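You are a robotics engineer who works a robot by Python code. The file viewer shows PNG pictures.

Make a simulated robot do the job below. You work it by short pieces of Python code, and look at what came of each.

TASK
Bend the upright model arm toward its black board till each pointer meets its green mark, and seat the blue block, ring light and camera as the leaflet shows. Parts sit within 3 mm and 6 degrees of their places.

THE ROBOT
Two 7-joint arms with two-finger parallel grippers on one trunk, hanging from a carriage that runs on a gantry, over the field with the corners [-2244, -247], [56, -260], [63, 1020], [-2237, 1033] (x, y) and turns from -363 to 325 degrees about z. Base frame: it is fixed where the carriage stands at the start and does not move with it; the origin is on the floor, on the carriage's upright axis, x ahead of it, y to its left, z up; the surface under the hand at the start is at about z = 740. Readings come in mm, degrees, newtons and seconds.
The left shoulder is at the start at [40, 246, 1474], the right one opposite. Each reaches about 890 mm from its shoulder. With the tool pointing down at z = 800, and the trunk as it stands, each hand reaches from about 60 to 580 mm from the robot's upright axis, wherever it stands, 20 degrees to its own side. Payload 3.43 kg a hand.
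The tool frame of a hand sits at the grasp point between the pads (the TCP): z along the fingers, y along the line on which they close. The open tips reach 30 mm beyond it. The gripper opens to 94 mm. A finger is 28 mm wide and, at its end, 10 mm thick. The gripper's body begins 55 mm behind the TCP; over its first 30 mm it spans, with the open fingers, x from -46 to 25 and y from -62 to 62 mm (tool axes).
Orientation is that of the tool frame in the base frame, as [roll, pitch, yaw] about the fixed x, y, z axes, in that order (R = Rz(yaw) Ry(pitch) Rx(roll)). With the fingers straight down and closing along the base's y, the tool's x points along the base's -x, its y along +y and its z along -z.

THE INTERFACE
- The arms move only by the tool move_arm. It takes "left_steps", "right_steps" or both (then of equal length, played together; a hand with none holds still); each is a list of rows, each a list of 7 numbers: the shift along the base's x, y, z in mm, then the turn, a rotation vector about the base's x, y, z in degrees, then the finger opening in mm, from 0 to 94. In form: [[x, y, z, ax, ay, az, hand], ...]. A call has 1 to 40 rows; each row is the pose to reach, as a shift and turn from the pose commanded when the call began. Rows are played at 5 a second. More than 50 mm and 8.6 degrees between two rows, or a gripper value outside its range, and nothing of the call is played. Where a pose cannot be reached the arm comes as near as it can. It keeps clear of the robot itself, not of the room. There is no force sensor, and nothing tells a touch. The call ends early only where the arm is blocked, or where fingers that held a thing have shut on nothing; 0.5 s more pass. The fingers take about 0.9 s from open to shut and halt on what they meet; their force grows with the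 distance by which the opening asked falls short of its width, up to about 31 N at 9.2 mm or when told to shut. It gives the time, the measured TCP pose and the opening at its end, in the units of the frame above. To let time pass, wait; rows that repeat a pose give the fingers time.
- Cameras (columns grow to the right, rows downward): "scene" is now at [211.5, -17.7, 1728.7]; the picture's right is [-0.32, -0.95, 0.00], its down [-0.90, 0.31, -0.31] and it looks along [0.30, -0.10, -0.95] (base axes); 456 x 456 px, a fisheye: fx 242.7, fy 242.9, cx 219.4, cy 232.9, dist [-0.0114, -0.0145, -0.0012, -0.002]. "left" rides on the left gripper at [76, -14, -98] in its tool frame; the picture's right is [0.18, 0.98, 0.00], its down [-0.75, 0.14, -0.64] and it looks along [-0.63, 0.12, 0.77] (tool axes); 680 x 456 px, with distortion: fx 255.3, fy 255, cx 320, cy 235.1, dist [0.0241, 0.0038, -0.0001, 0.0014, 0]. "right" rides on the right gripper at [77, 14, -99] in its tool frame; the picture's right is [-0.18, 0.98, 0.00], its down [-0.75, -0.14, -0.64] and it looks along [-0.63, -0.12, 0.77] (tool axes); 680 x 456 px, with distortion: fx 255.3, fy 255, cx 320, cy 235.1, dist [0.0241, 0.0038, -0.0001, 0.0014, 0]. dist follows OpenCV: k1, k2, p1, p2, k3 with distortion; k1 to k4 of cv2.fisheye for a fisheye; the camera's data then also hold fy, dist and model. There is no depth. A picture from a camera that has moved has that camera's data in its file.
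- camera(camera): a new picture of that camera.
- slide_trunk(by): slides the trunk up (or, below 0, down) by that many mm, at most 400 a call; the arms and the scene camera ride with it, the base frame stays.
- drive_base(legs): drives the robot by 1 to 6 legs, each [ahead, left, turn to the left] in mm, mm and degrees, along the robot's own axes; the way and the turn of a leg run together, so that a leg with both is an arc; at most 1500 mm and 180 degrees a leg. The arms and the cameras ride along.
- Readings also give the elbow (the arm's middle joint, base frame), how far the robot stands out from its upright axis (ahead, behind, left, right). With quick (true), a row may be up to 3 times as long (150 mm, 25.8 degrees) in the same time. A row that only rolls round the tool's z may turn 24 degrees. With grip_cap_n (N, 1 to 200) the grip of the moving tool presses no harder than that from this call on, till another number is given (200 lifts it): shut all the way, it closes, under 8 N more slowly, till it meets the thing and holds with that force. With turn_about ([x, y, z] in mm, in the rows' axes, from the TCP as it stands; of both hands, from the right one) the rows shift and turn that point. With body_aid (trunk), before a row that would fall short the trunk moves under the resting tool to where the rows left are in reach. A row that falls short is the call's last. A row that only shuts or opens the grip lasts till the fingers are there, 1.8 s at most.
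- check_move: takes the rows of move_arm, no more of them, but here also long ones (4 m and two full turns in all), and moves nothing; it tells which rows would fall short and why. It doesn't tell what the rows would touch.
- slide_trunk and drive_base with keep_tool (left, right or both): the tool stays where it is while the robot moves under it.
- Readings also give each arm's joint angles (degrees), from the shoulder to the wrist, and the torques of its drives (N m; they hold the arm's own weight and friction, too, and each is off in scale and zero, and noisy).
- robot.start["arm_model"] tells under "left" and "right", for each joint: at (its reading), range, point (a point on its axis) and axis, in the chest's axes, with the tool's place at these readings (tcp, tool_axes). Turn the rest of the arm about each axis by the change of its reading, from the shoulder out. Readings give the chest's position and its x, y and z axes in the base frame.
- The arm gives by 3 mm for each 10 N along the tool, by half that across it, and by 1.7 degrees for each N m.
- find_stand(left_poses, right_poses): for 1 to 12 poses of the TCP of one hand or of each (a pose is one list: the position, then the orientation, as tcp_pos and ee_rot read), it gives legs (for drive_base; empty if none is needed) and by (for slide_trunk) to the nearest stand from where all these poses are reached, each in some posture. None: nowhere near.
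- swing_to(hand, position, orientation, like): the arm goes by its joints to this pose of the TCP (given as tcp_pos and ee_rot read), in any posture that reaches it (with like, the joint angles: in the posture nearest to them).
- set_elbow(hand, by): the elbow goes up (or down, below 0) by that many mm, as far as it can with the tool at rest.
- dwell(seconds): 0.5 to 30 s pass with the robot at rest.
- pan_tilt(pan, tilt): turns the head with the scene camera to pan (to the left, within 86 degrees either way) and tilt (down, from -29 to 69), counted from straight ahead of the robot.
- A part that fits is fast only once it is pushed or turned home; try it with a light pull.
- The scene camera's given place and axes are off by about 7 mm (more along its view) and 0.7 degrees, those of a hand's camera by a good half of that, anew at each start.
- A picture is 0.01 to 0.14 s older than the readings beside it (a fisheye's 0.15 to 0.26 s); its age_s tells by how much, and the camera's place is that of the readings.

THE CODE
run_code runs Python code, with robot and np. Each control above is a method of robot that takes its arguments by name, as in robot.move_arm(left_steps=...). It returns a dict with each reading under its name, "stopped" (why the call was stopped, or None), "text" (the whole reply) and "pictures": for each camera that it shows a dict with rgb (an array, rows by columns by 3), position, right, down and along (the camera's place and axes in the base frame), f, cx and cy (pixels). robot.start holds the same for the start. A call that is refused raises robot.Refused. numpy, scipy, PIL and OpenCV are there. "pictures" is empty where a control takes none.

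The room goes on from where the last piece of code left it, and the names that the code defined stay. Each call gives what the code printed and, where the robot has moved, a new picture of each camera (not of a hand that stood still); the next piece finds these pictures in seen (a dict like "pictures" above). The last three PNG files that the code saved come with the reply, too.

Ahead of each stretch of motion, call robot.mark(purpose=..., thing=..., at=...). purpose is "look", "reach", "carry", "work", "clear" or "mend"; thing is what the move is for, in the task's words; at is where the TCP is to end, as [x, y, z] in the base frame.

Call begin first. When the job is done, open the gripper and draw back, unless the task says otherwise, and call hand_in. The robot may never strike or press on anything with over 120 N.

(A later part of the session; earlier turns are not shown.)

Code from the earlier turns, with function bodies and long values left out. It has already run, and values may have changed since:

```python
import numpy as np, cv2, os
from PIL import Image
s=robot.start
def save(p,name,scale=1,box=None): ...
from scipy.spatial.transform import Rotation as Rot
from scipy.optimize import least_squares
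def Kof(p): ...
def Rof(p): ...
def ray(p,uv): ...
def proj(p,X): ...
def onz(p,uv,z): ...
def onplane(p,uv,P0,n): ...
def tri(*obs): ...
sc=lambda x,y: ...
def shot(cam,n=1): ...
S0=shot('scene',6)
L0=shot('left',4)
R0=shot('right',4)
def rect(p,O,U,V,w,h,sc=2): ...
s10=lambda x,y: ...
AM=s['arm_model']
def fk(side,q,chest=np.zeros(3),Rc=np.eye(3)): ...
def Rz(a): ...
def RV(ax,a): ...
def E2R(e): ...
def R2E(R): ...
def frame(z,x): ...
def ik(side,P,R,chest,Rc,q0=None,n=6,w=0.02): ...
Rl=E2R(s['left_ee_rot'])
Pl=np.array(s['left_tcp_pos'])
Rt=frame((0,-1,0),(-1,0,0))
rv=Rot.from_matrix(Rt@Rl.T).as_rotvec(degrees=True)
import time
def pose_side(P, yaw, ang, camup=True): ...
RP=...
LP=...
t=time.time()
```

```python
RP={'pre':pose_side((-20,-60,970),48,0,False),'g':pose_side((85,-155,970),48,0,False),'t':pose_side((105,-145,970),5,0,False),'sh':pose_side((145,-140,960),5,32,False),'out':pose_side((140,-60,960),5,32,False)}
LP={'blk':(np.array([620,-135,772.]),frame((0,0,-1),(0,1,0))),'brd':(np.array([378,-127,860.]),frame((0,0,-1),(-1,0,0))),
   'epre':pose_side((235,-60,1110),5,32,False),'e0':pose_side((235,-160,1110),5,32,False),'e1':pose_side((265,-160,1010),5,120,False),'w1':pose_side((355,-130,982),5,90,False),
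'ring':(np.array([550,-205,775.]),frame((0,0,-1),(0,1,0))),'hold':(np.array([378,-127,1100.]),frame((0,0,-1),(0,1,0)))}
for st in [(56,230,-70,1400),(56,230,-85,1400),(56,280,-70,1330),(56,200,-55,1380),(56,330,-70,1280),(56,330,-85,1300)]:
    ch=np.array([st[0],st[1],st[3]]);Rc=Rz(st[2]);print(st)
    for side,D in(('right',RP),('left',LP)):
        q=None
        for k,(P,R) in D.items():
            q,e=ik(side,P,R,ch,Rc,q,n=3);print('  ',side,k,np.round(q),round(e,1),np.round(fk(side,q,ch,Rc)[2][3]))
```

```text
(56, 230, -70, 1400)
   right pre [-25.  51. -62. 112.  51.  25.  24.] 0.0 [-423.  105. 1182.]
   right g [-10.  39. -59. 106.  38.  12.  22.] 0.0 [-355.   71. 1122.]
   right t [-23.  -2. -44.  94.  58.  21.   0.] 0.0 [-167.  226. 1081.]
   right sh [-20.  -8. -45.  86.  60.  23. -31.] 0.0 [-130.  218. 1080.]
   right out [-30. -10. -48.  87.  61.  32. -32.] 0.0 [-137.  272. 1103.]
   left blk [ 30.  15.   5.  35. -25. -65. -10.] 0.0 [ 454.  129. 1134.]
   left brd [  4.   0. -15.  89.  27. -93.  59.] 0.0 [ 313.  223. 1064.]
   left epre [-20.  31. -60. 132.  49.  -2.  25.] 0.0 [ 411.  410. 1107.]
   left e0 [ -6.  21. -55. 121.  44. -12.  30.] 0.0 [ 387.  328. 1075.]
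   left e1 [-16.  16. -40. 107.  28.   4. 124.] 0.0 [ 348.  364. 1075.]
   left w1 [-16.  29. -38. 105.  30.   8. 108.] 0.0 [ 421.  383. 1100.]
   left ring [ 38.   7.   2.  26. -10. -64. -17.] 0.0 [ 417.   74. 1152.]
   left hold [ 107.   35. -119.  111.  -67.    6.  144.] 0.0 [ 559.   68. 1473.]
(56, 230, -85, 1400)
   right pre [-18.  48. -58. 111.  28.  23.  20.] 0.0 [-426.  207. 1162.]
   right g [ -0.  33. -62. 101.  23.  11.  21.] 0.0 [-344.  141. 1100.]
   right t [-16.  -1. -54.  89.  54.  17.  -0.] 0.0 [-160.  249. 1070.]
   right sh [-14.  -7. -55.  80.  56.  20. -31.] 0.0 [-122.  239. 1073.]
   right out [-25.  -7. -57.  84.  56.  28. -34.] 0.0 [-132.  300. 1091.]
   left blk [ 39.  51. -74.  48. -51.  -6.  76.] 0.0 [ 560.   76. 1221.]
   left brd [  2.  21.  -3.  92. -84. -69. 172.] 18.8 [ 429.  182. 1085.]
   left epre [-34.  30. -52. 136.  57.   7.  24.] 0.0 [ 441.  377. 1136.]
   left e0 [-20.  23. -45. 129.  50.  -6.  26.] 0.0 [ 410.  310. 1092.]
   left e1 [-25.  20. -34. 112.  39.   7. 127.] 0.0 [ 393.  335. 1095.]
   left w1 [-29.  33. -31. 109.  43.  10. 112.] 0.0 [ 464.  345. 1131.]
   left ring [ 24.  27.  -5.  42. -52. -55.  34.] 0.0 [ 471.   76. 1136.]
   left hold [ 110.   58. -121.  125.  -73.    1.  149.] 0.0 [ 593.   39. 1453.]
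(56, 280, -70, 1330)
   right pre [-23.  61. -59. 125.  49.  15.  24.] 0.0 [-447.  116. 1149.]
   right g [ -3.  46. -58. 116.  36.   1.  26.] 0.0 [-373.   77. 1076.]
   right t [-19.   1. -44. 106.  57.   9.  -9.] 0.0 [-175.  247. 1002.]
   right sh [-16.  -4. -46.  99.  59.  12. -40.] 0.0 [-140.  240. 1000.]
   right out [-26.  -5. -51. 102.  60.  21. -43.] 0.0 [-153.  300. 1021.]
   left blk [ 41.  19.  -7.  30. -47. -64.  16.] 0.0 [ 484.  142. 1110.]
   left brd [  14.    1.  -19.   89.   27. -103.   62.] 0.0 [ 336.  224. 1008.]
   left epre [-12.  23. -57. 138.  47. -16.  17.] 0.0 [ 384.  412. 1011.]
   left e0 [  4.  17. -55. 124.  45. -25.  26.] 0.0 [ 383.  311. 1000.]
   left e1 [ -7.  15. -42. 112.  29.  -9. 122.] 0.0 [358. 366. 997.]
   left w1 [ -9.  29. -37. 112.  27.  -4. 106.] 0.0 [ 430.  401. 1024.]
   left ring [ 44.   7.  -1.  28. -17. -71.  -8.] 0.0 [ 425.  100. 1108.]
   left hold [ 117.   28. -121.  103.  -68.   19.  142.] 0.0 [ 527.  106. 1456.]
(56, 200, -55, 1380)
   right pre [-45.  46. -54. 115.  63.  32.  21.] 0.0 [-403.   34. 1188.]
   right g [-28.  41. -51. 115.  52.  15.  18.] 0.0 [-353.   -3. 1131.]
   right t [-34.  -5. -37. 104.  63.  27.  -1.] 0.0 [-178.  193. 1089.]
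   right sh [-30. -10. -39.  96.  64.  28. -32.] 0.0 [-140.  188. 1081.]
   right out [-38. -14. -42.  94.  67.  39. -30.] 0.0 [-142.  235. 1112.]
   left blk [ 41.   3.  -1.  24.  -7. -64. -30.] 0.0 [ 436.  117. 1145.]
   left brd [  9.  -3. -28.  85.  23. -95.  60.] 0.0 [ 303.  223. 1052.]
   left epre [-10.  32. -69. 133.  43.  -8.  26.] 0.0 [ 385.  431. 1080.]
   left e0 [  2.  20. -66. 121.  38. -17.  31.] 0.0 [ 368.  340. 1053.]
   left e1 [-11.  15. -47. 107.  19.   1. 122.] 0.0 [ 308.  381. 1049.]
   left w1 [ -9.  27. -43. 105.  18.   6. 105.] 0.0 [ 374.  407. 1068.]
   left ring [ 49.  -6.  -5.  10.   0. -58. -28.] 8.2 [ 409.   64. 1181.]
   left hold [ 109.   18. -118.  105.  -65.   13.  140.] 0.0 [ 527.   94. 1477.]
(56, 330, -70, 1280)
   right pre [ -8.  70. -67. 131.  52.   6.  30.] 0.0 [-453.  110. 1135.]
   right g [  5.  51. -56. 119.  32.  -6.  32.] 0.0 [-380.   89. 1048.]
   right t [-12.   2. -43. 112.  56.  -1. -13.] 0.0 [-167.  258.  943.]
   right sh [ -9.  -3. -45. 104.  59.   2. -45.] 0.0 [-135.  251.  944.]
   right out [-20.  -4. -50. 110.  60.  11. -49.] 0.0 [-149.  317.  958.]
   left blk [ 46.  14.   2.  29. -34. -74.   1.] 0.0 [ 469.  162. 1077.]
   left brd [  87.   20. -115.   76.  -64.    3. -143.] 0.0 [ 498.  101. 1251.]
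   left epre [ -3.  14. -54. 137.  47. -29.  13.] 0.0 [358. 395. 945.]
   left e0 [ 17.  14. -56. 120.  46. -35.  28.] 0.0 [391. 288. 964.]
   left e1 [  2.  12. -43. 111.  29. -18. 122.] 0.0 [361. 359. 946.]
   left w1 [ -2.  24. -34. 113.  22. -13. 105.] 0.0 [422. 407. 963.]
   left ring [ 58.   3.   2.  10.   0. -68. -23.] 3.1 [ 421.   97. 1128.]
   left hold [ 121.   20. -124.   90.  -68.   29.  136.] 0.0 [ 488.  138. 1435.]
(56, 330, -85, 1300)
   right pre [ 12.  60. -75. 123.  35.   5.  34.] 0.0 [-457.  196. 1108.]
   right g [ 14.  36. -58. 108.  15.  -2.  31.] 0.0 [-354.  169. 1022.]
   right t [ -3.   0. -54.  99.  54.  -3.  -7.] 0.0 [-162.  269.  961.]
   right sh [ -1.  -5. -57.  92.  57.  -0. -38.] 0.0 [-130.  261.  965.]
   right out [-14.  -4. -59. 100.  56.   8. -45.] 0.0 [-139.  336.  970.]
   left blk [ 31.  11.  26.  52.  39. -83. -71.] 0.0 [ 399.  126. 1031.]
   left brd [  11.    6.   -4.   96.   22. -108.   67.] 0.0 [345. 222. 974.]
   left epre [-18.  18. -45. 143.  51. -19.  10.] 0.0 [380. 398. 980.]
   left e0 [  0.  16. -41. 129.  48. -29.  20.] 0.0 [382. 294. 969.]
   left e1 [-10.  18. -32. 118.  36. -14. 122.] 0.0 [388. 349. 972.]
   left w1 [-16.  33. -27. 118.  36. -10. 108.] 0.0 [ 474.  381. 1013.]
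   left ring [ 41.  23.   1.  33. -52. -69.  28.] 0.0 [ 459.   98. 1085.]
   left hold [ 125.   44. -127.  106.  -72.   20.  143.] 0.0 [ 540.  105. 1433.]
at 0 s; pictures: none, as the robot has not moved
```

```python
from scipy.spatial.transform import Slerp
ST=dict(s)
CMD={h:[np.array(s[h+'_tcp_pos'],float),E2R(s[h+'_ee_rot']),94.] for h in('left','right')}
def upd(r,sync=()):
    ST.update({k:v for k,v in r.items() if k not in('pictures',)})
    for h in sync: CMD[h][0]=np.array(ST[h+'_tcp_pos'],float);CMD[h][1]=E2R(ST[h+'_ee_rot'])
    return r
def cur(h): return np.array(ST[h+'_tcp_pos'],float),E2R(ST[h+'_ee_rot'])
def interp(h,wps,v=35,w=7.5,ease=True):
    # wps: list of (P,R,grip); returns dense absolute poses
    P0,R0_,g0=CMD[h]; Ps=[P0]+[np.array(a[0],float) for a in wps]; Rs=[R0_]+[a[1] for a in wps]; gs=[g0]+[a[2] for a in wps]
    d=[max(np.linalg.norm(Ps[i+1]-Ps[i])/v,np.degrees(Rot.from_matrix(Rs[i+1]@Rs[i].T).magnitude())/w,1e-3) for i in range(len(wps))]
    T=np.r_[0,np.cumsum(d)]; n=max(1,int(np.ceil(T[-1])))
    ts=np.linspace(0,T[-1],n+1)[1:]
    sl=Slerp(T,Rot.from_matrix(Rs)); Ps=np.array(Ps)
    return [(np.array([np.interp(t,T,Ps[:,k]) for k in range(3)]),sl(min(t,T[-1])).as_matrix(),float(np.interp(t,T,gs))) for t in ts]
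def rows(h,poses):
    P0,R0_,_=CMD[h]
    return [[*map(float,P-P0),*map(float,Rot.from_matrix(R@R0_.T).as_rotvec(degrees=True)),float(g)] for P,R,g in poses]
def brief(hs=('left','right')):
    for h in hs: print(h,ST[h+'_tcp_pos'],ST[h+'_ee_rot'],'grip',ST[h+'_grip_width'],'q',ST[h+'_joint angles'],'tau',ST[h+'_joint torques'],'elbow',ST[h+'_elbow'],'err',cur(h)[0]-CMD[h][0],Rot.from_matrix(cur(h)[1]@CMD[h][1].T).as_rotvec(degrees=True))
    print('t',ST['time_s'],'base',ST['robot x, y, heading'],'chest',ST['chest position'],'stopped',ST['stopped'])
def play(left=None,right=None,check=False,quiet=False,**kw):
    D={h:p for h,p in(('left',left),('right',right)) if p}
    n=max(len(p) for p in D.values())
    D={h:p+[p[-1]]*(n-len(p)) for h,p in D.items()}
    a={h+'_steps':rows(h,p) for h,p in D.items()}
    c=robot.check_move(**a)['text']
    if check or 'every row is in reach' not in c:
        print('CHECK',n,c); return None
    r=robot.move_arm(**a,**kw); upd(r)
    for h,p in D.items(): CMD[h]=[p[-1][0].copy(),p[-1][1].copy(),p[-1][2]]
    if r['stopped']: print(r['text'])
    if not quiet: brief(D.keys())
    return r
def dirv(az,el): az,el=np.radians([az,el]); return np.array([np.cos(el)*np.cos(az),np.cos(el)*np.sin(az),np.sin(el)])
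Rv=frame(dirv(-68,-45),(0,0,-1));Pv=np.array([575,-175,1040.])
q=None
for f in np.linspace(0,1,5):
    th=-72*f; b=(Rz(th/2)@np.array([-101,230,0]))*f*np.sinc(np.radians(th)/2/np.pi)
    ch=b+[0,0,1474];q,e=ik('left',Pv,Rv,ch,Rz(th),q,n=1);print(b,np.round(q),round(e,1))
play(left=interp('left',[(Pv,Rv,94)]),check=True)
```

```text
[-0.  0.  0.] [ 38. -10. -35.  51. -43. -34.  13.] 0.0
[-15.88  60.49   0.  ] [ 39.   7. -42.  62. -39. -31.  33.] 0.0
[-12.29 122.93   0.  ] [ 34.  23. -41.  75. -34. -33.  46.] 0.0
[ 10.42 181.2    0.  ] [ 23.  37. -34.  88. -28. -38.  57.] 0.0
[ 50.03 229.61   0.  ] [  6.  51. -25. 101. -20. -42.  70.] 0.0
CHECK 11 left hand would fall short: row 3, 4, 5, 6, 7, 8, 9, 10, 11 (row 3: the arm would meet the robot's body; short by 19.0 mm and 6.0 degrees; another posture of the arm reaches the last pose; with body_aid the robot looks for a place from which the rows are in reach)
at 0 s; pictures: scene
```

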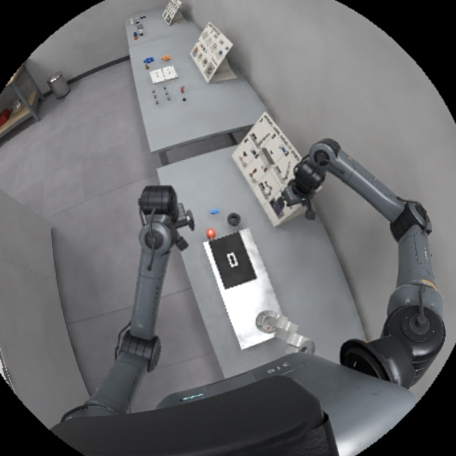

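```python
for P,az in [((575,-100,1040),-68),((575,-50,1020),-70),((560,-20,1000),-70),((600,-100,1000),-70)]:
    Rv=frame(dirv(az,-45),(0,0,-1))
    print(P);play(left=interp('left',[(P,Rv,94)]),check=True)
Rv=frame(dirv(-6,-45),(0,0,-1))
play(left=interp('left',[((590,420,1110),Rv,94)]),check=True)
```

```text
(575, -100, 1040)
CHECK 11 left hand would fall short: row 3, 4, 5, 6, 7, 8, 9, 10, 11 (row 3: the arm would meet the robot's body; short by 7.0 mm and 3.0 degrees; another posture of the arm reaches the last pose; with body_aid the robot looks for a place from which the rows are in reach)
(575, -50, 1020)
CHECK 11 left hand would fall short: row 3, 4, 5, 6, 7, 8, 9, 10, 11 (row 3: the arm would meet the robot's body; short by 4.0 mm and 2.0 degrees; another posture of the arm reaches the last pose; with body_aid the robot looks for a place from which the rows are in reach)
(560, -20, 1000)
CHECK 11 left hand would fall short: row 4, 5, 6, 7, 8, 9, 10, 11 (row 4: the arm would meet the robot's body; short by 11.0 mm and 7.0 degrees; another posture of the arm reaches the last pose; with body_aid the robot looks for a place from which the rows are in reach)
(600, -100, 1000)
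CHECK 11 left hand would fall short: row 3, 4, 5, 6, 7, 8, 9, 10, 11 (row 3: the arm would meet the robot's body; short by 10.0 mm and 4.0 degrees; another posture of the arm reaches the last pose; with body_aid the robot looks for a place from which the rows are in reach)
CHECK 12 every row is in reach
at 0 s; pictures: scene
```

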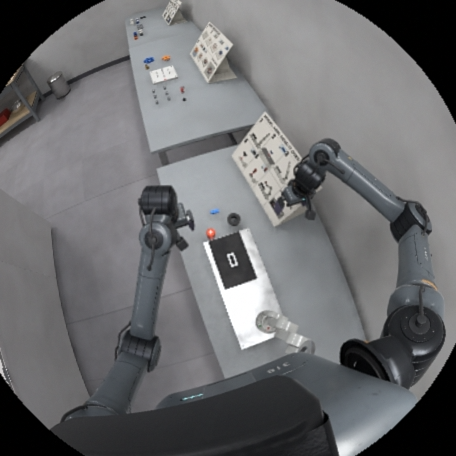

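```python
robot.mark(purpose='reach',thing='blue block',at=[632,-201,1090])
r=play(left=interp('left',[((590,420,1090),Rv,94)],v=42))
robot.mark(purpose='reach',thing='model arm',at=[-164,-302,1023])
r=upd(robot.drive_base(legs=[[-101,228,-72]]),sync=('left','right'));print(r['text'])
```

```text
left [592.1, 420.9, 1092.4] [-179.6, 44.8, 174.4] grip 93.8 q [24.4, -10.2, 49.9, 91.9, -38.0, -70.6, -18.4] tau [15.15, 3.76, -4.3, 9.64, -0.36, 0.85, 0.03] elbow [197.0, 210.1, 1173.9] err [2.1 0.9 2.4] [-0.26  0.23  0.12]
t 3.0 base [-1.3, 2.7, -0.1] chest [-0.5, -0.8, 1473.8] stopped None
time_s: 6.5
left_tcp_pos: [646.4, -168.6, 1092.9]
left_ee_rot: [-179.8, 44.8, 104.8]
left_grip_width: 93.8
left_joint angles: [24.2, -10.1, 49.5, 92.1, -37.6, -70.5, -18.2]
left_joint torques: [15.71, 3.52, -3.89, 9.35, -0.45, 0.73, -0.05]
left_elbow: [310.7, 130.0, 1171.4]
right_tcp_pos: [-144.0, -301.9, 1022.4]
right_ee_rot: [180.0, 0.1, 110.5]
right_grip_width: 93.9
right_joint angles: [41.7, 55.0, -54.3, 91.2, -83.6, -25.6, 116.3]
right_joint torques: [16.25, 6.93, 6.76, 3.6, -0.36, 0.01, -0.19]
right_elbow: [-364.6, -122.2, 1321.9]
trunk travel left (down, up): [-627.0, 154.0]
robot x, y, heading: [45.0, 238.3, -69.7]
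stands out: [628.0, 94.0, 489.0, 589.0]
chest position: [44.8, 240.8, 1474.9]
chest axes: [[0.349, -0.9371, 0.0001], [0.9371, 0.349, 0.0], [0.0, 0.0001, 1.0]]
head pan, tilt: [-18.9, 71.7]
at 6 s; pictures: scene, right, left
```

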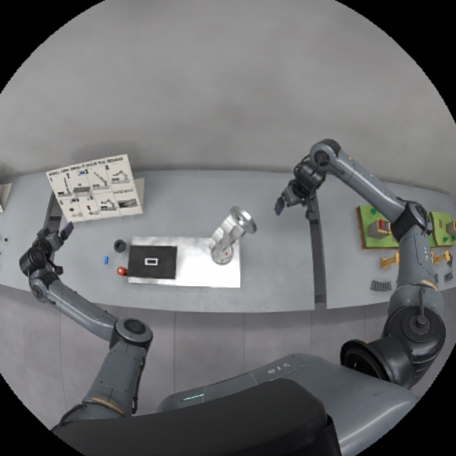

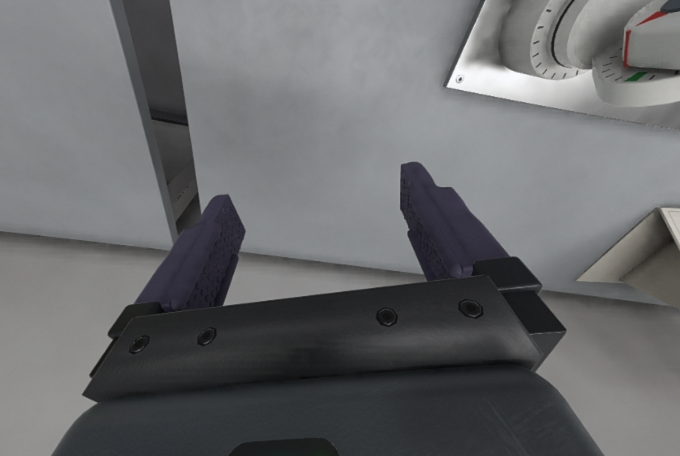

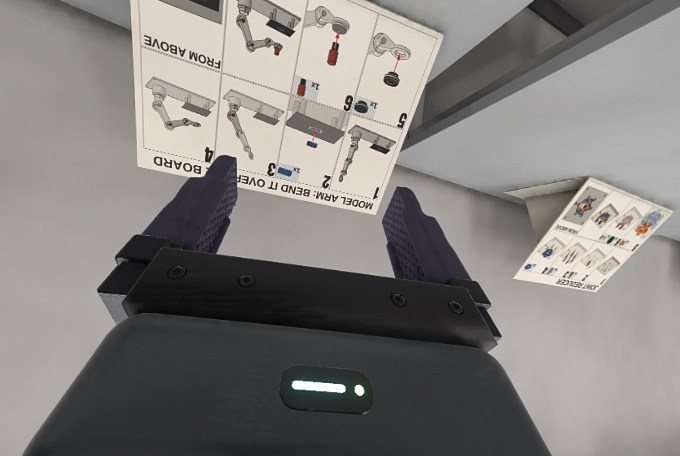

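```python
S1=shot('scene',6);L1=shot('left',5);R1=shot('right',4)
print({k:v for k,v in S1.items() if k!='rgb'})
# leaflet plane from the left picture
tl,tr,bl=(376,214),(137,167),(444,33)
def f(x):
    a=L1['position']+ray(L1,tl)*x[0];b=L1['position']+ray(L1,tr)*x[1];c=L1['position']+ray(L1,bl)*x[2]
    return [np.linalg.norm(b-a)-420,np.linalg.norm(c-a)-297,(b-a)@(c-a)/400]
x=least_squares(f,[500,500,480]).x
a,b,c=[L1['position']+ray(L1,u)*d for u,d in zip((tl,tr,bl),x)];print(a,b,c)
save(rect(L1,a,(b-a)/420,(c-a)/297,420,297,3.4),'a.png')
save(S1,'b.png',10,(195,195,275,295))
save(R1,'c.png',4,(430,0,680,150))
```

```text
{'position': array([ 102.2,   35.3, 1728.8]), 'right': array([-1.  , -0.03,  0.  ]), 'down': array([-0.03,  0.95, -0.31]), 'along': array([ 0.01, -0.31, -0.95]), 'f': 242.7, 'cx': 219.4, 'cy': 232.9, 'fy': 242.9, 'dist': array([-0.01, -0.01, -0.  , -0.  ]), 'model': 'fisheye', 'age_s': 0.239}
[ 883.97 -484.78 1002.41] [ 467.19 -536.74 1001.11] [ 866.12 -335.17  746.47]
at 6 s; pictures: a.png, b.png, c.png
```

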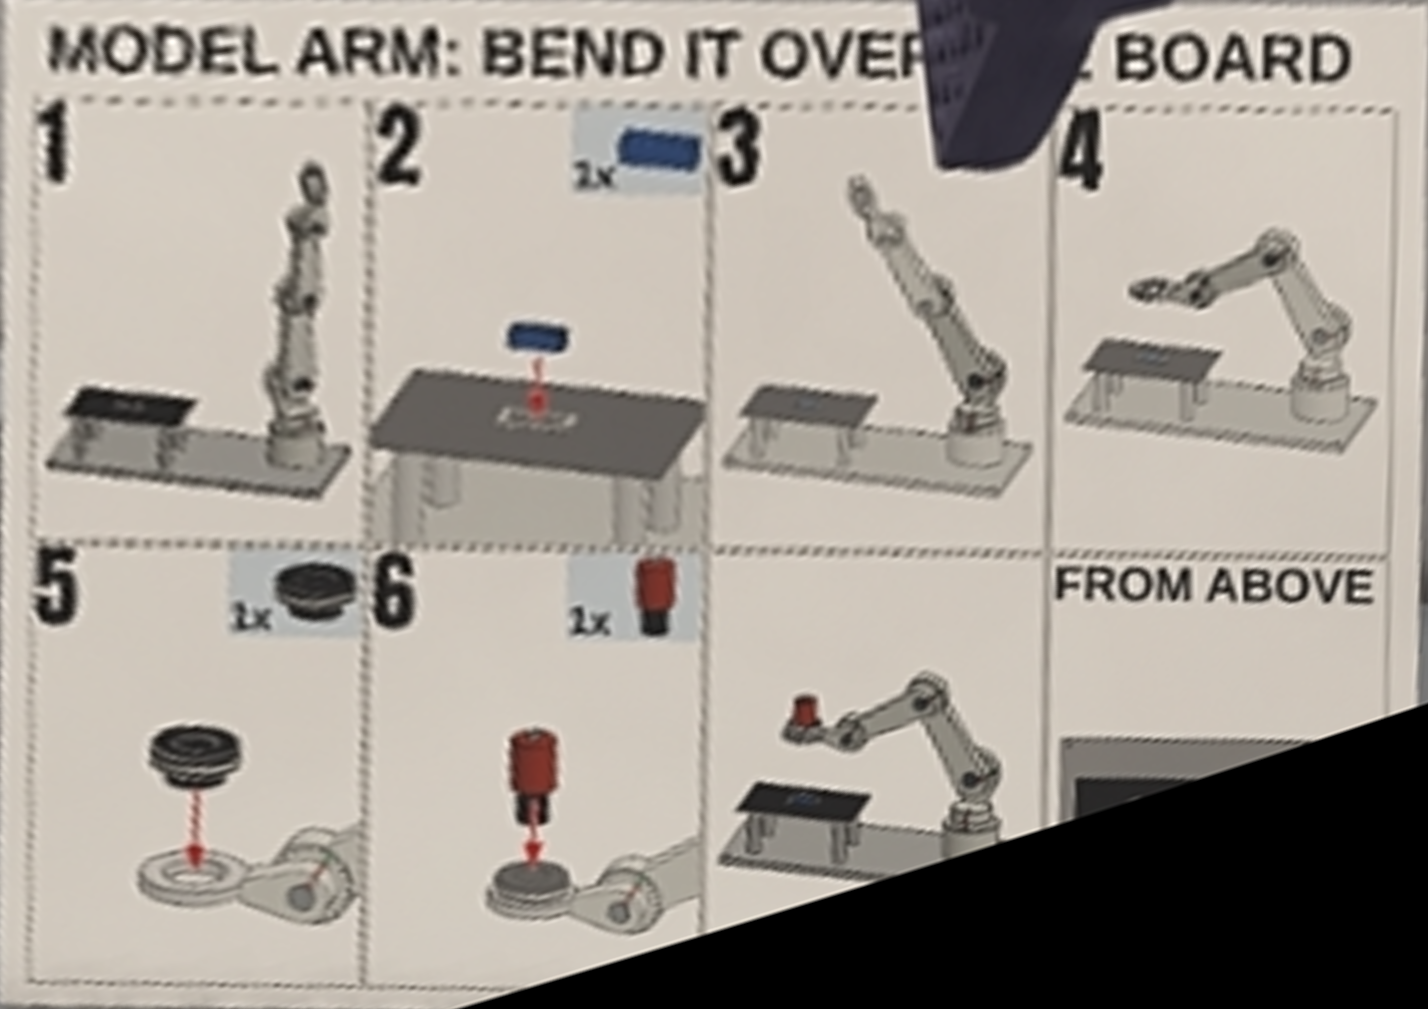

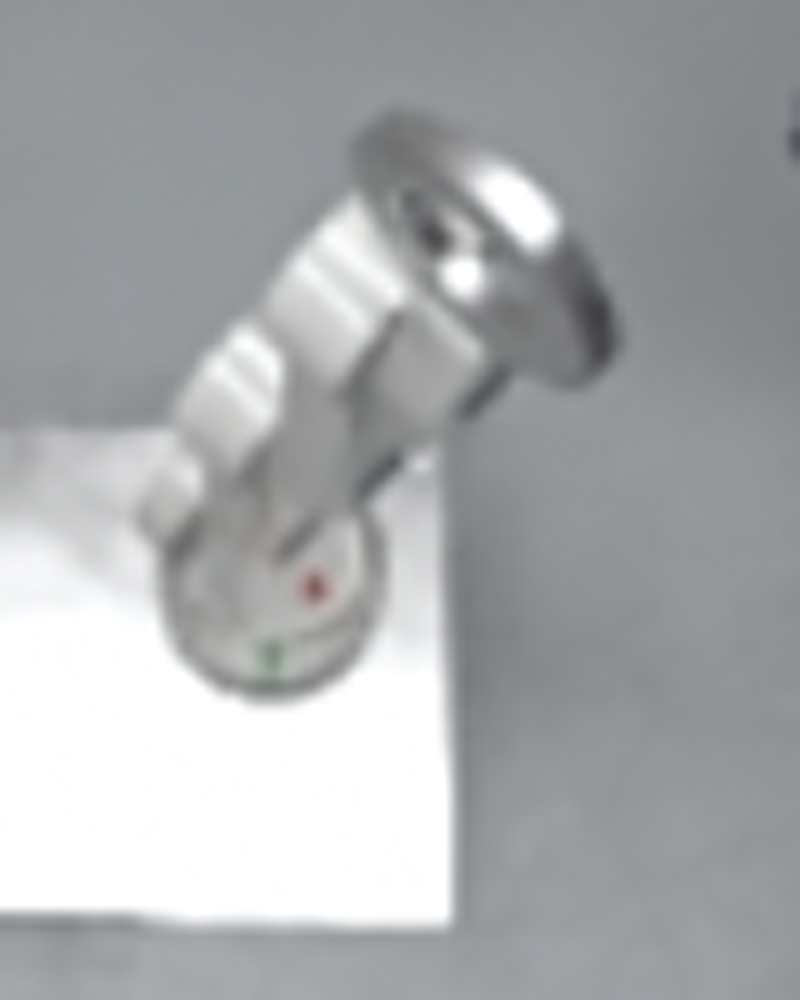

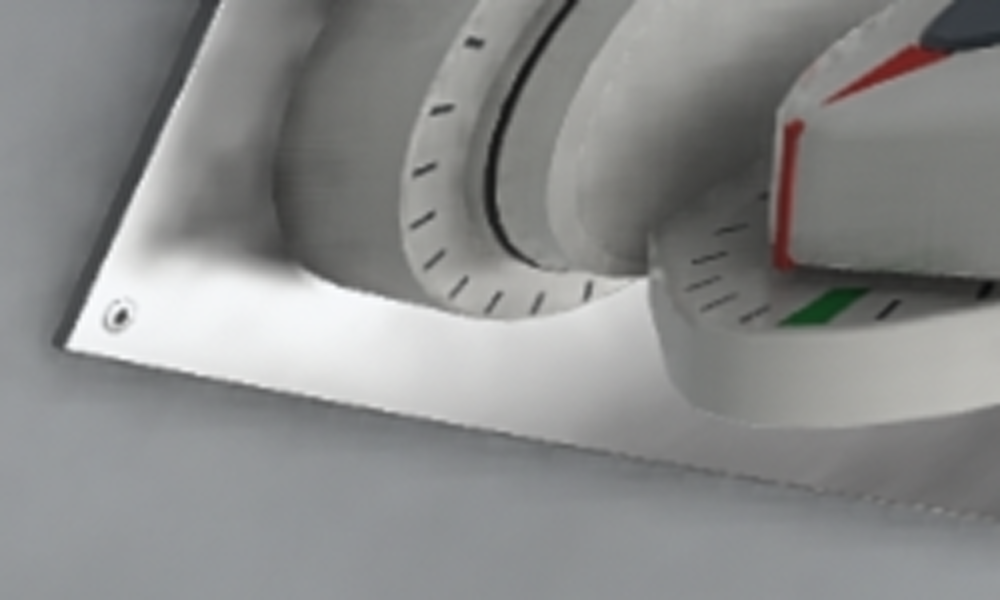

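```python
PICS={}
def keep(name,p,h=None,pose=None):
    p['hand']=h
    if h: p['tcp']=pose if pose else cur(h)
    PICS[name]=p; return p
keep('S0',S0);keep('S1',S1);keep('L1',L1,'left');keep('R1',R1,'right')
keep('L0',L0,'left',(np.array(s['left_tcp_pos']),E2R(s['left_ee_rot'])));keep('R0',R0,'right',(np.array(s['right_tcp_pos']),E2R(s['right_ee_rot'])))
def zoom(p,name,box,k,pts=None,lines=None,gain=None):
    a=p['rgb'][box[1]:box[3],box[0]:box[2]].astype(np.float32)
    if gain: a=np.clip((a-gain[0])/(gain[1]-gain[0]),0,1)*255
    a=np.clip(cv2.resize(a,None,fx=k,fy=k,interpolation=cv2.INTER_CUBIC),0,255).astype(np.uint8).copy()
    T=lambda u:((np.array(u,float)-box[:2]+.5)*k-.5)
    if pts is not None:
        for u in np.reshape(pts,(-1,2)): cv2.circle(a,tuple(np.round(T(u)*16).astype(int).tolist()),40,(255,0,255),-1,cv2.LINE_AA,4)
    if lines is not None:
        for l in lines: cv2.polylines(a,[np.round(np.clip(T(l),-1e5,1e5)*16).astype(np.int32)],False,(255,255,0),1,cv2.LINE_AA,4)
    if name: Image.fromarray(a).save(name)
    return a
def unz(box,k): return lambda x,y:(box[0]+(x+.5)/k-.5,box[1]+(y+.5)/k-.5)
print('blk',onz(S0,sc(258,445),750),onz(S1,(106.5,260),750),onz(R0,(471,185),750))
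print(onz(R0,(460,182),752),onz(R0,(483,179),752))
u1=unz((195,195),10)
print('green',tri((S0,s10(198,311)),(S1,u1(270,660))))
print('red',tri((S0,s10(284,332)),(S1,u1(314,588))))
print('base',onz(S1,u1(272,570),800))
print('frame',tri((S0,sc(331,638)),(S1,(151,261.5))))
zoom(R0,'a.png',(400,120,510,210),9)
zoom(L0,'b.png',(130,80,260,175),8)
zoom(S1,'c.png',(95,225,195,295),10)
```

```text
blk [ 621.09 -133.16  750.  ] [ 609.09 -147.62  750.  ] [ 610.   -151.39  750.  ]
[ 599.72 -170.39  752.  ] [ 601.07 -136.26  752.  ]
green (array([ 103.83, -141.44,  845.6 ]), [2.3, 2.3])
red (array([  88.2 , -164.24,  868.43]), [2.2, 2.2])
base [  99.16 -194.32  800.  ]
frame (array([ 372.56, -130.51,  839.41]), [1.7, 1.6])
at 6 s; pictures: a.png, b.png, c.png
```

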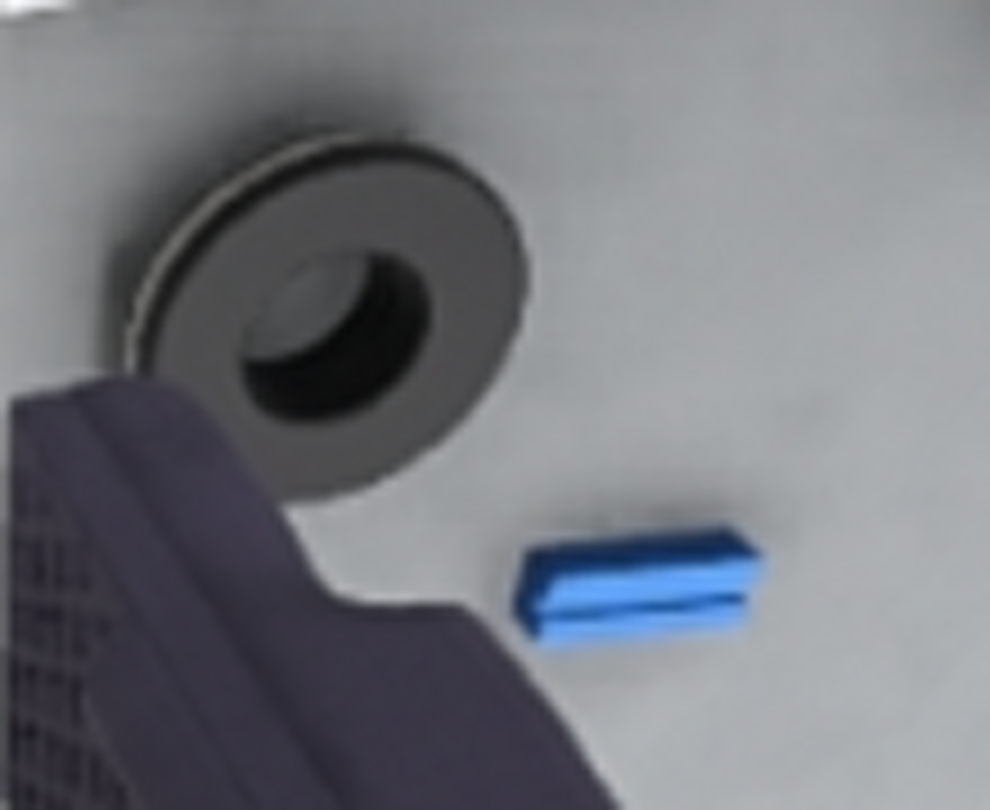

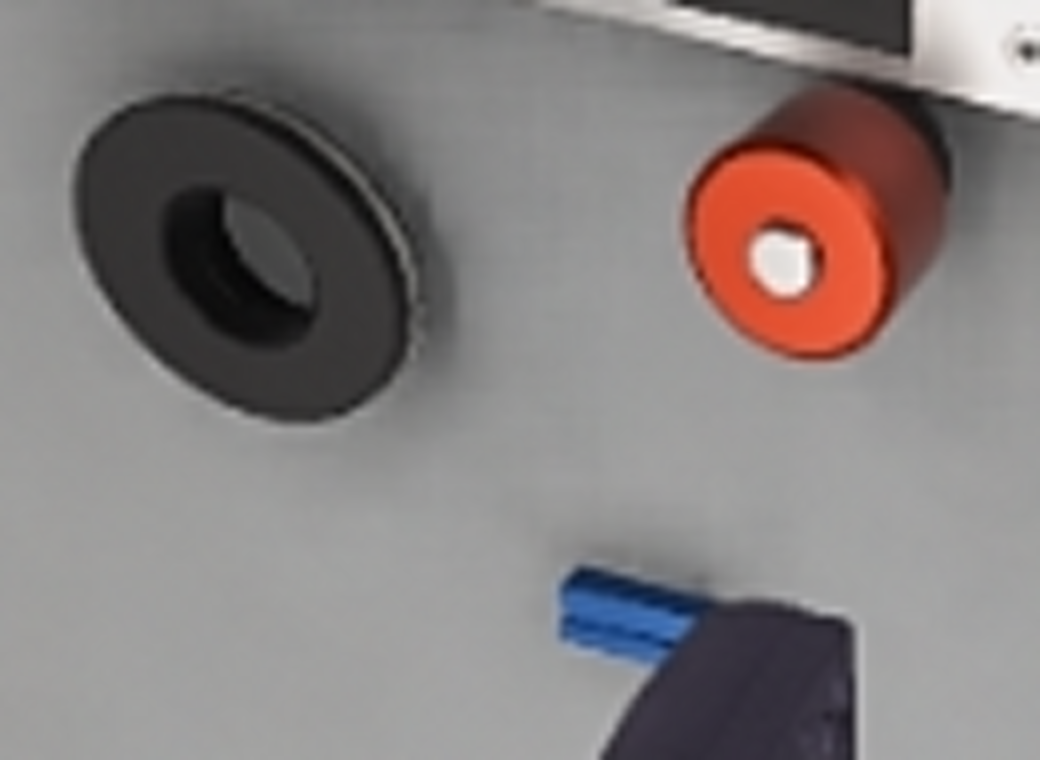

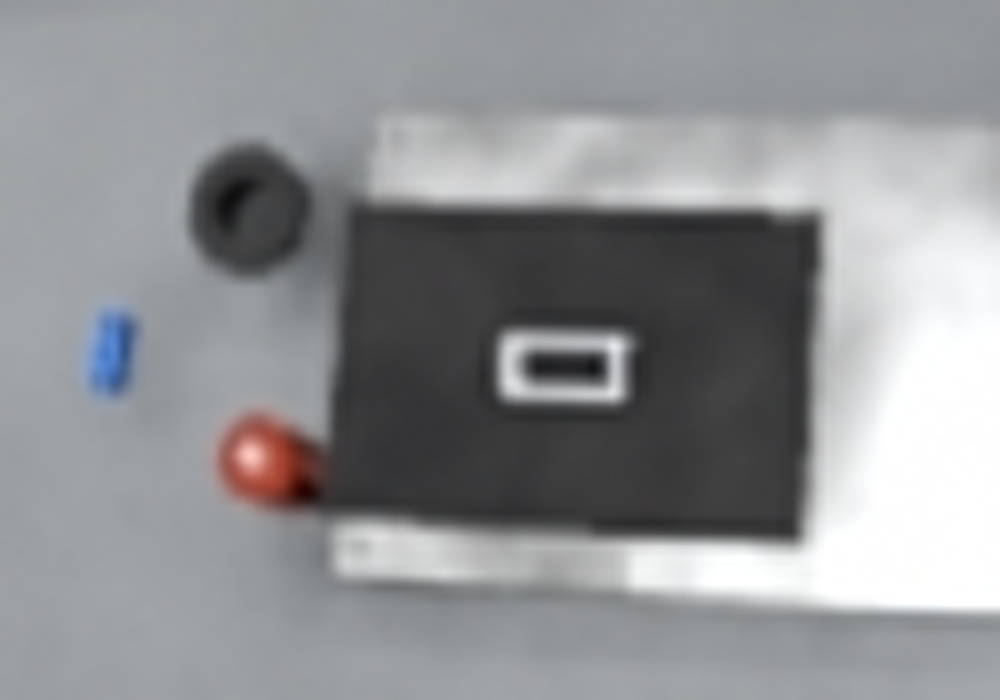

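```python
robot.mark(purpose='reach',thing='blue block',at=[610,-146,840])
r=upd(robot.slide_trunk(by=-100),sync=('left','right'));brief()
Rb=frame((0,0,-1),(0,1,0))
lp=interp('left',[((610,-146,840),Rb,44)],v=20,w=5)
rp=interp('right',[((-10,-62,990),frame(dirv(-47,-42),(0,0,-1)),94)],v=32,w=6)
print(len(lp),len(rp))
r=play(left=lp,right=rp)
```

```text
left [646.5, -168.1, 993.4] [-179.9, 44.8, 104.8] grip 93.8 q [24.3, -10.2, 49.6, 92.1, -37.6, -70.6, -18.3] tau [14.81, 4.35, -4.23, 9.08, -0.31, 0.83, -0.08] elbow [308.9, 126.2, 1072.5] err [0. 0. 0.] [0. 0. 0.]
right [-146.0, -301.1, 923.8] [180.0, 0.1, 110.5] grip 93.9 q [41.9, 55.1, -54.6, 91.3, -83.6, -25.4, 116.4] tau [16.04, 7.06, 6.12, 3.38, -0.15, -0.14, -0.31] elbow [-363.2, -123.3, 1225.8] err [0. 0. 0.] [0. 0. 0.]
t 8.3 base [45.2, 238.4, -69.7] chest [45.1, 240.1, 1374.6] stopped None
10 9
left [613.0, -146.5, 838.9] [179.8, 0.1, 89.8] grip 44.1 q [26.7, 10.2, 14.9, 56.8, -22.2, -84.6, -16.2] tau [17.35, 5.84, 0.73, 10.13, -0.11, -0.08, -0.01] elbow [414.6, 147.4, 1089.9] err [ 3.  -0.5 -1.1] [-0.1 -0.2 -0.2]
right [-10.8, -62.2, 988.6] [179.8, 47.7, 132.6] grip 93.9 q [-11.5, 59.6, -69.9, 143.5, 48.7, -43.1, 12.3] tau [3.19, 5.47, 0.07, 8.85, 0.18, 0.69, -0.21] elbow [-442.2, 45.0, 1177.7] err [-0.8 -0.2 -1.4] [ 0.31  0.11 -0.25]
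t 10.8 base [45.1, 238.4, -69.7] chest [45.0, 240.3, 1374.6] stopped None
at 11 s; pictures: scene, right, left
```

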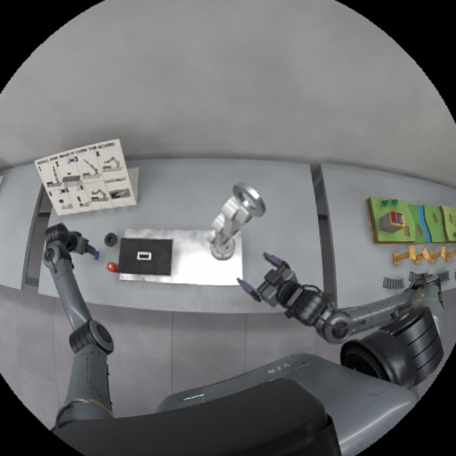

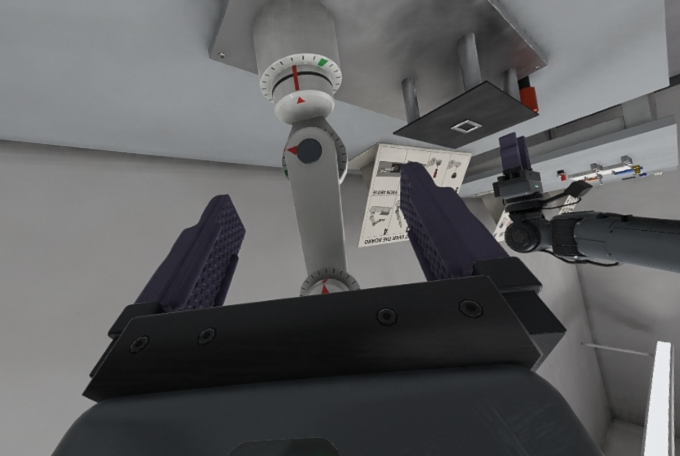

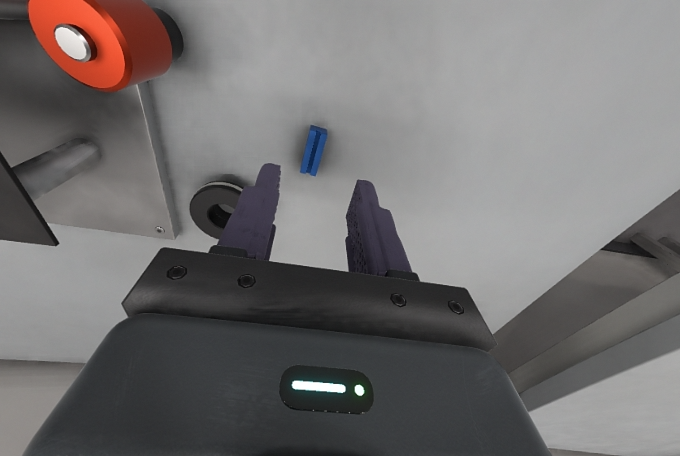

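```python
def snap(name,cam,n=4):
    r=robot.camera(camera=cam); upd(r)
    return keep(name,shot(cam,n),cam if cam!='scene' else None)
L2=snap('L2','left');R2=snap('R2','right');S2=snap('S2','scene')
brief()
print(L2['position'],(L2['position']-cur('left')[0])@cur('left')[1],Rof(L2).T@cur('left')[1])
zoom(L2,'a.png',(280,110,350,190),12)
zoom(R2,'b.png',(200,0,400,200),6)
zoom(L2,'c.png',(0,0,260,260),4)
```

```text
left [613.0, -146.5, 838.9] [179.8, 0.1, 89.8] grip 44.1 q [26.7, 10.2, 14.9, 56.8, -22.2, -84.6, -16.2] tau [17.35, 5.84, 0.73, 10.13, -0.11, -0.08, -0.01] elbow [414.6, 147.4, 1089.9] err [ 3.  -0.5 -1.1] [-0.1 -0.2 -0.2]
right [-10.8, -62.2, 988.6] [179.8, 47.7, 132.6] grip 93.9 q [-11.5, 59.6, -69.9, 143.5, 48.7, -43.1, 12.3] tau [3.19, 5.47, 0.07, 8.85, 0.18, 0.69, -0.21] elbow [-442.2, 45.0, 1177.7] err [-0.8 -0.2 -1.4] [ 0.31  0.11 -0.25]
t 10.8 base [45.1, 238.4, -69.7] chest [45.0, 240.3, 1374.6] stopped None
[596.8 -70.3 935.9] [ 75.97 -16.13 -97.19] [[ 0.19  0.98  0.  ]
 [-0.75  0.14 -0.64]
 [-0.63  0.12  0.77]]
at 11 s; pictures: a.png, b.png, c.png
```

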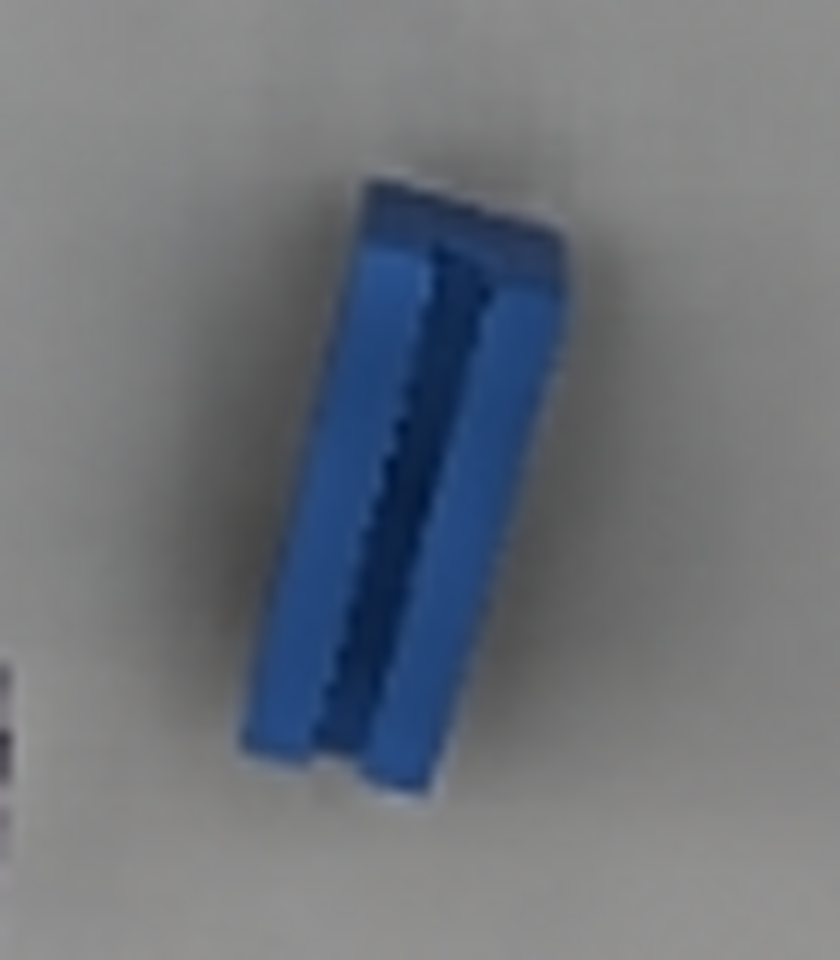

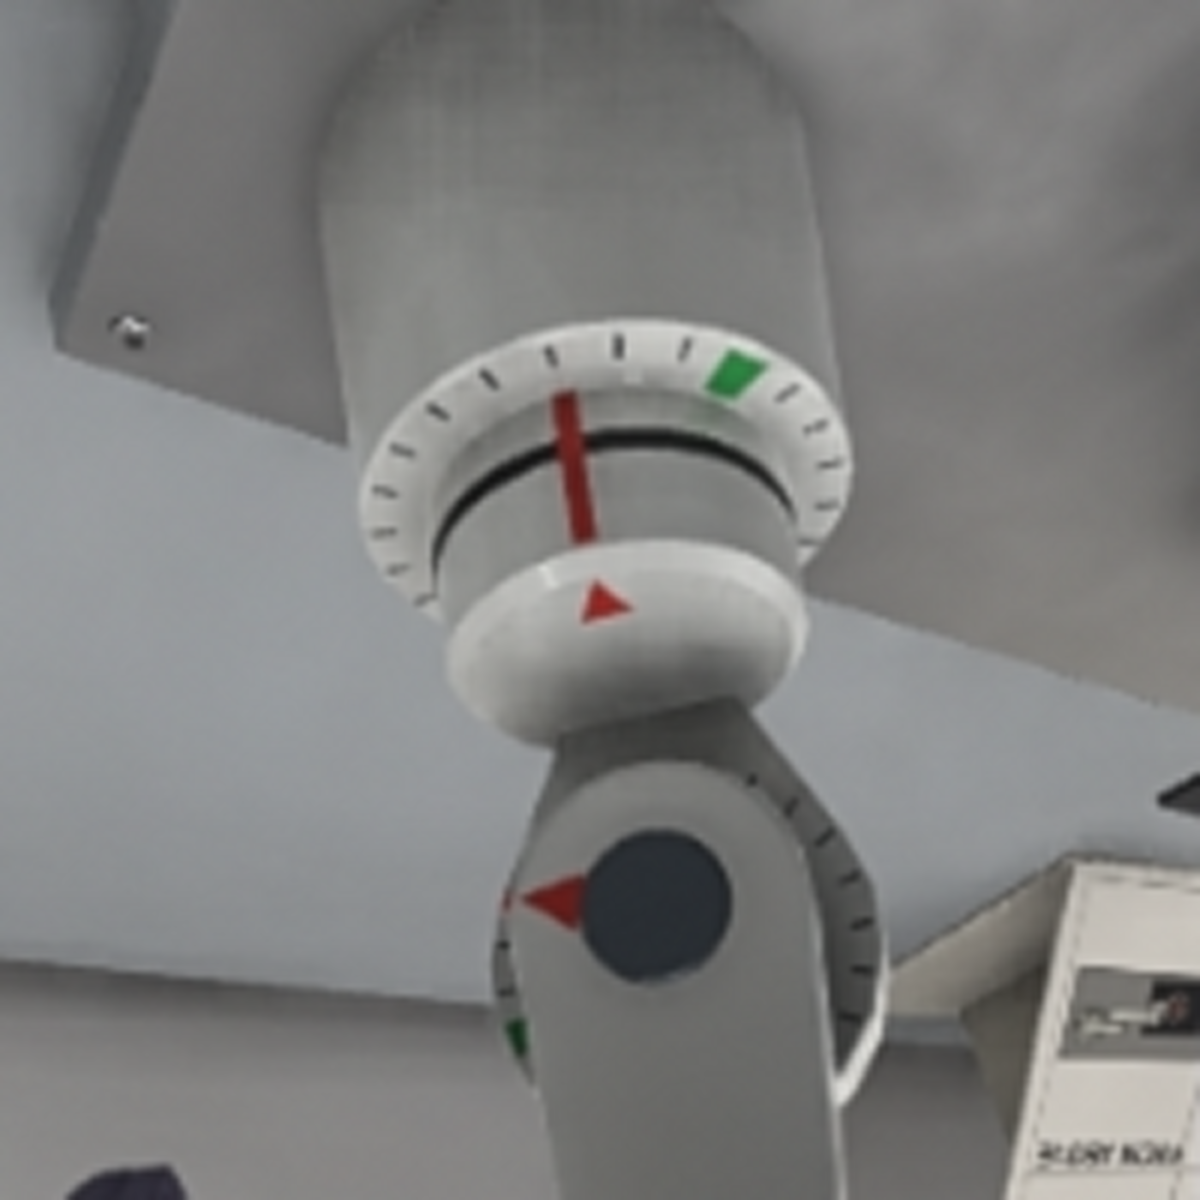

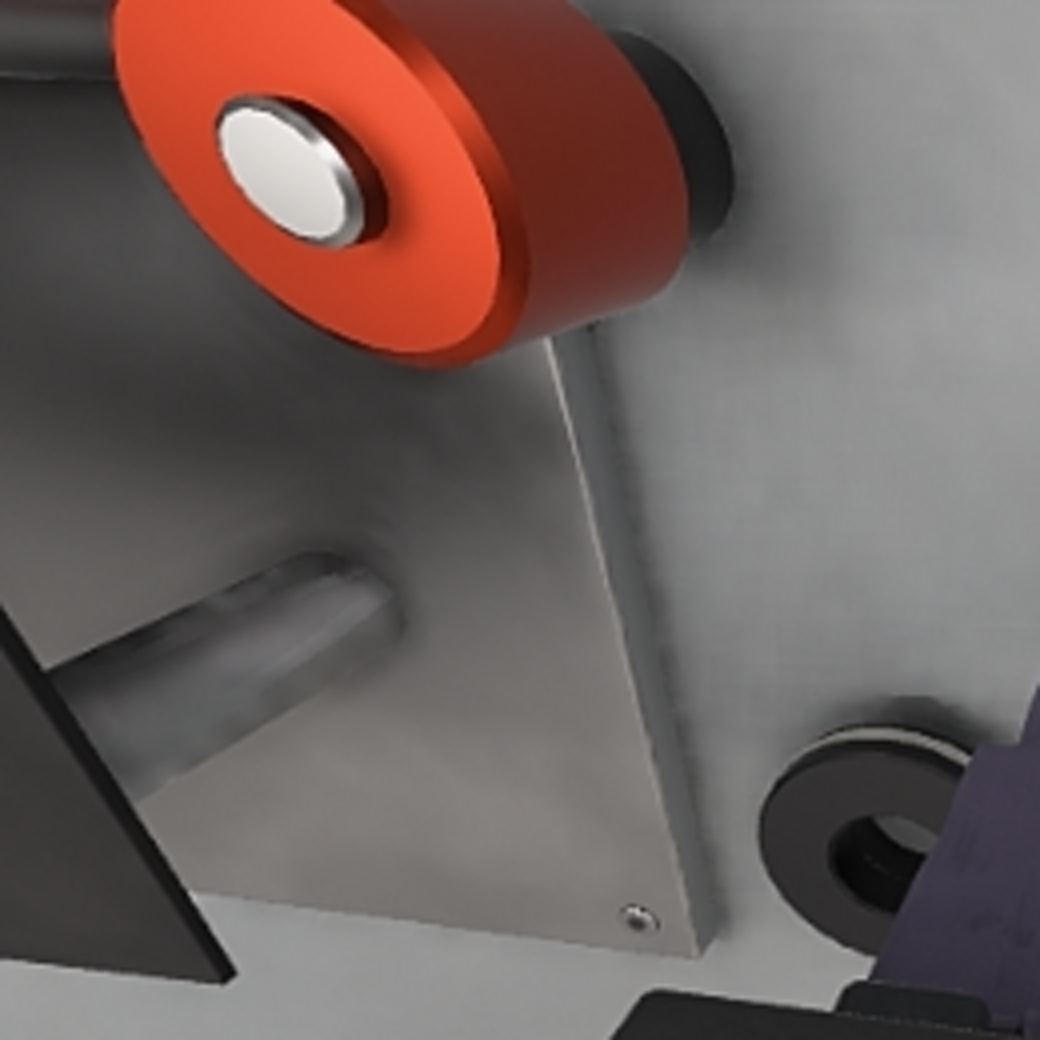

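```python
OBS={}
def ob(pic,**kw):
    for k,v in kw.items(): OBS[(pic,k)]=np.array(v,float)
a=unz((280,110),12);b=unz((200,0),6);c=unz((0,0),4)
ob('L2',PA=c(696,957),SA=c(638,919),BA=c(224,983),knob=c(282,172),K1=a(357,243),K2=a(568,290),K3=a(428,798),K4=a(240,748),K1b=a(368,178),K2b=a(568,230))
ob('R2',PD=b(56,348),SD=b(131,328),PA=(547.5,64),BD=(393,133),BA=(448,150),BB=(537.5,114),BC=(488,81),LBR=b(1073,866),LTR=(358,248),LBL=(471.5,153))
a=unz((400,120),9)
ob('R0',PA=(400,121),SA=(409.3,111),BA=(481,108),BB=(633,77),knob=(569.5,122),LBR=(315.5,112),LTR=(97,280),K1=a(765,560),K3=a(535,648))
a=unz((130,80),8)
ob('L0',PA=(118,61),PB=(266,95),SA=(122.7,53.5),SB=(258,86),BA=(127,59),BB=(243.7,86.6),knob=a(782,264),LBR=(13,5))
a=unz((430,0),4)
ob('R1',PD=a(66,348),SD=a(119,316),LBR=(660.5,208))
ob('L1',LTL=(376,214),LTR=(137,167),LBL=(444,33))
def montage(keys,name,r=10,k=10,cols=7,pred=None):
    ts=[]
    for key in keys:
        p=PICS[key[0]];u=OBS[key]
        M=np.array([[1/k,0,u[0]-r],[0,1/k,u[1]-r]])
        t=cv2.warpAffine(p['rgb'],M,(2*r*k,2*r*k),flags=cv2.INTER_CUBIC|cv2.WARP_INVERSE_MAP,borderMode=cv2.BORDER_REPLICATE).astype(float)
        lo,hi=np.percentile(t,[0.5,99.5]);t=np.clip((t-lo)/(hi-lo+1)*255,0,255).astype(np.uint8).copy()
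        cv2.drawMarker(t,(r*k,r*k),(255,0,255),cv2.MARKER_CROSS,14,1)
        cv2.putText(t,key[0]+' '+key[1],(3,14),0,.5,(0,255,0),1);t[-1]=255;t[:,-1]=255
        ts.append(t)
    while len(ts)%cols: ts.append(np.zeros_like(ts[0]))
    Image.fromarray(np.vstack([np.hstack(ts[i:i+cols]) for i in range(0,len(ts),cols)])).save(name)
ks=list(OBS);print(len(ks))
montage(ks[:28],'a.png');montage(ks[28:],'b.png')
Image.fromarray(np.vstack([np.hstack([zoom(L2,None,(235,150,305,220),8),zoom(L2,None,(330,165,400,235),8)]),np.hstack([zoom(L1,None,(185,145,255,215),8),zoom(L1,None,(370,175,440,245),8)])])).save('c.png')
```

```text
43
at 11 s; pictures: a.png, b.png, c.png
```

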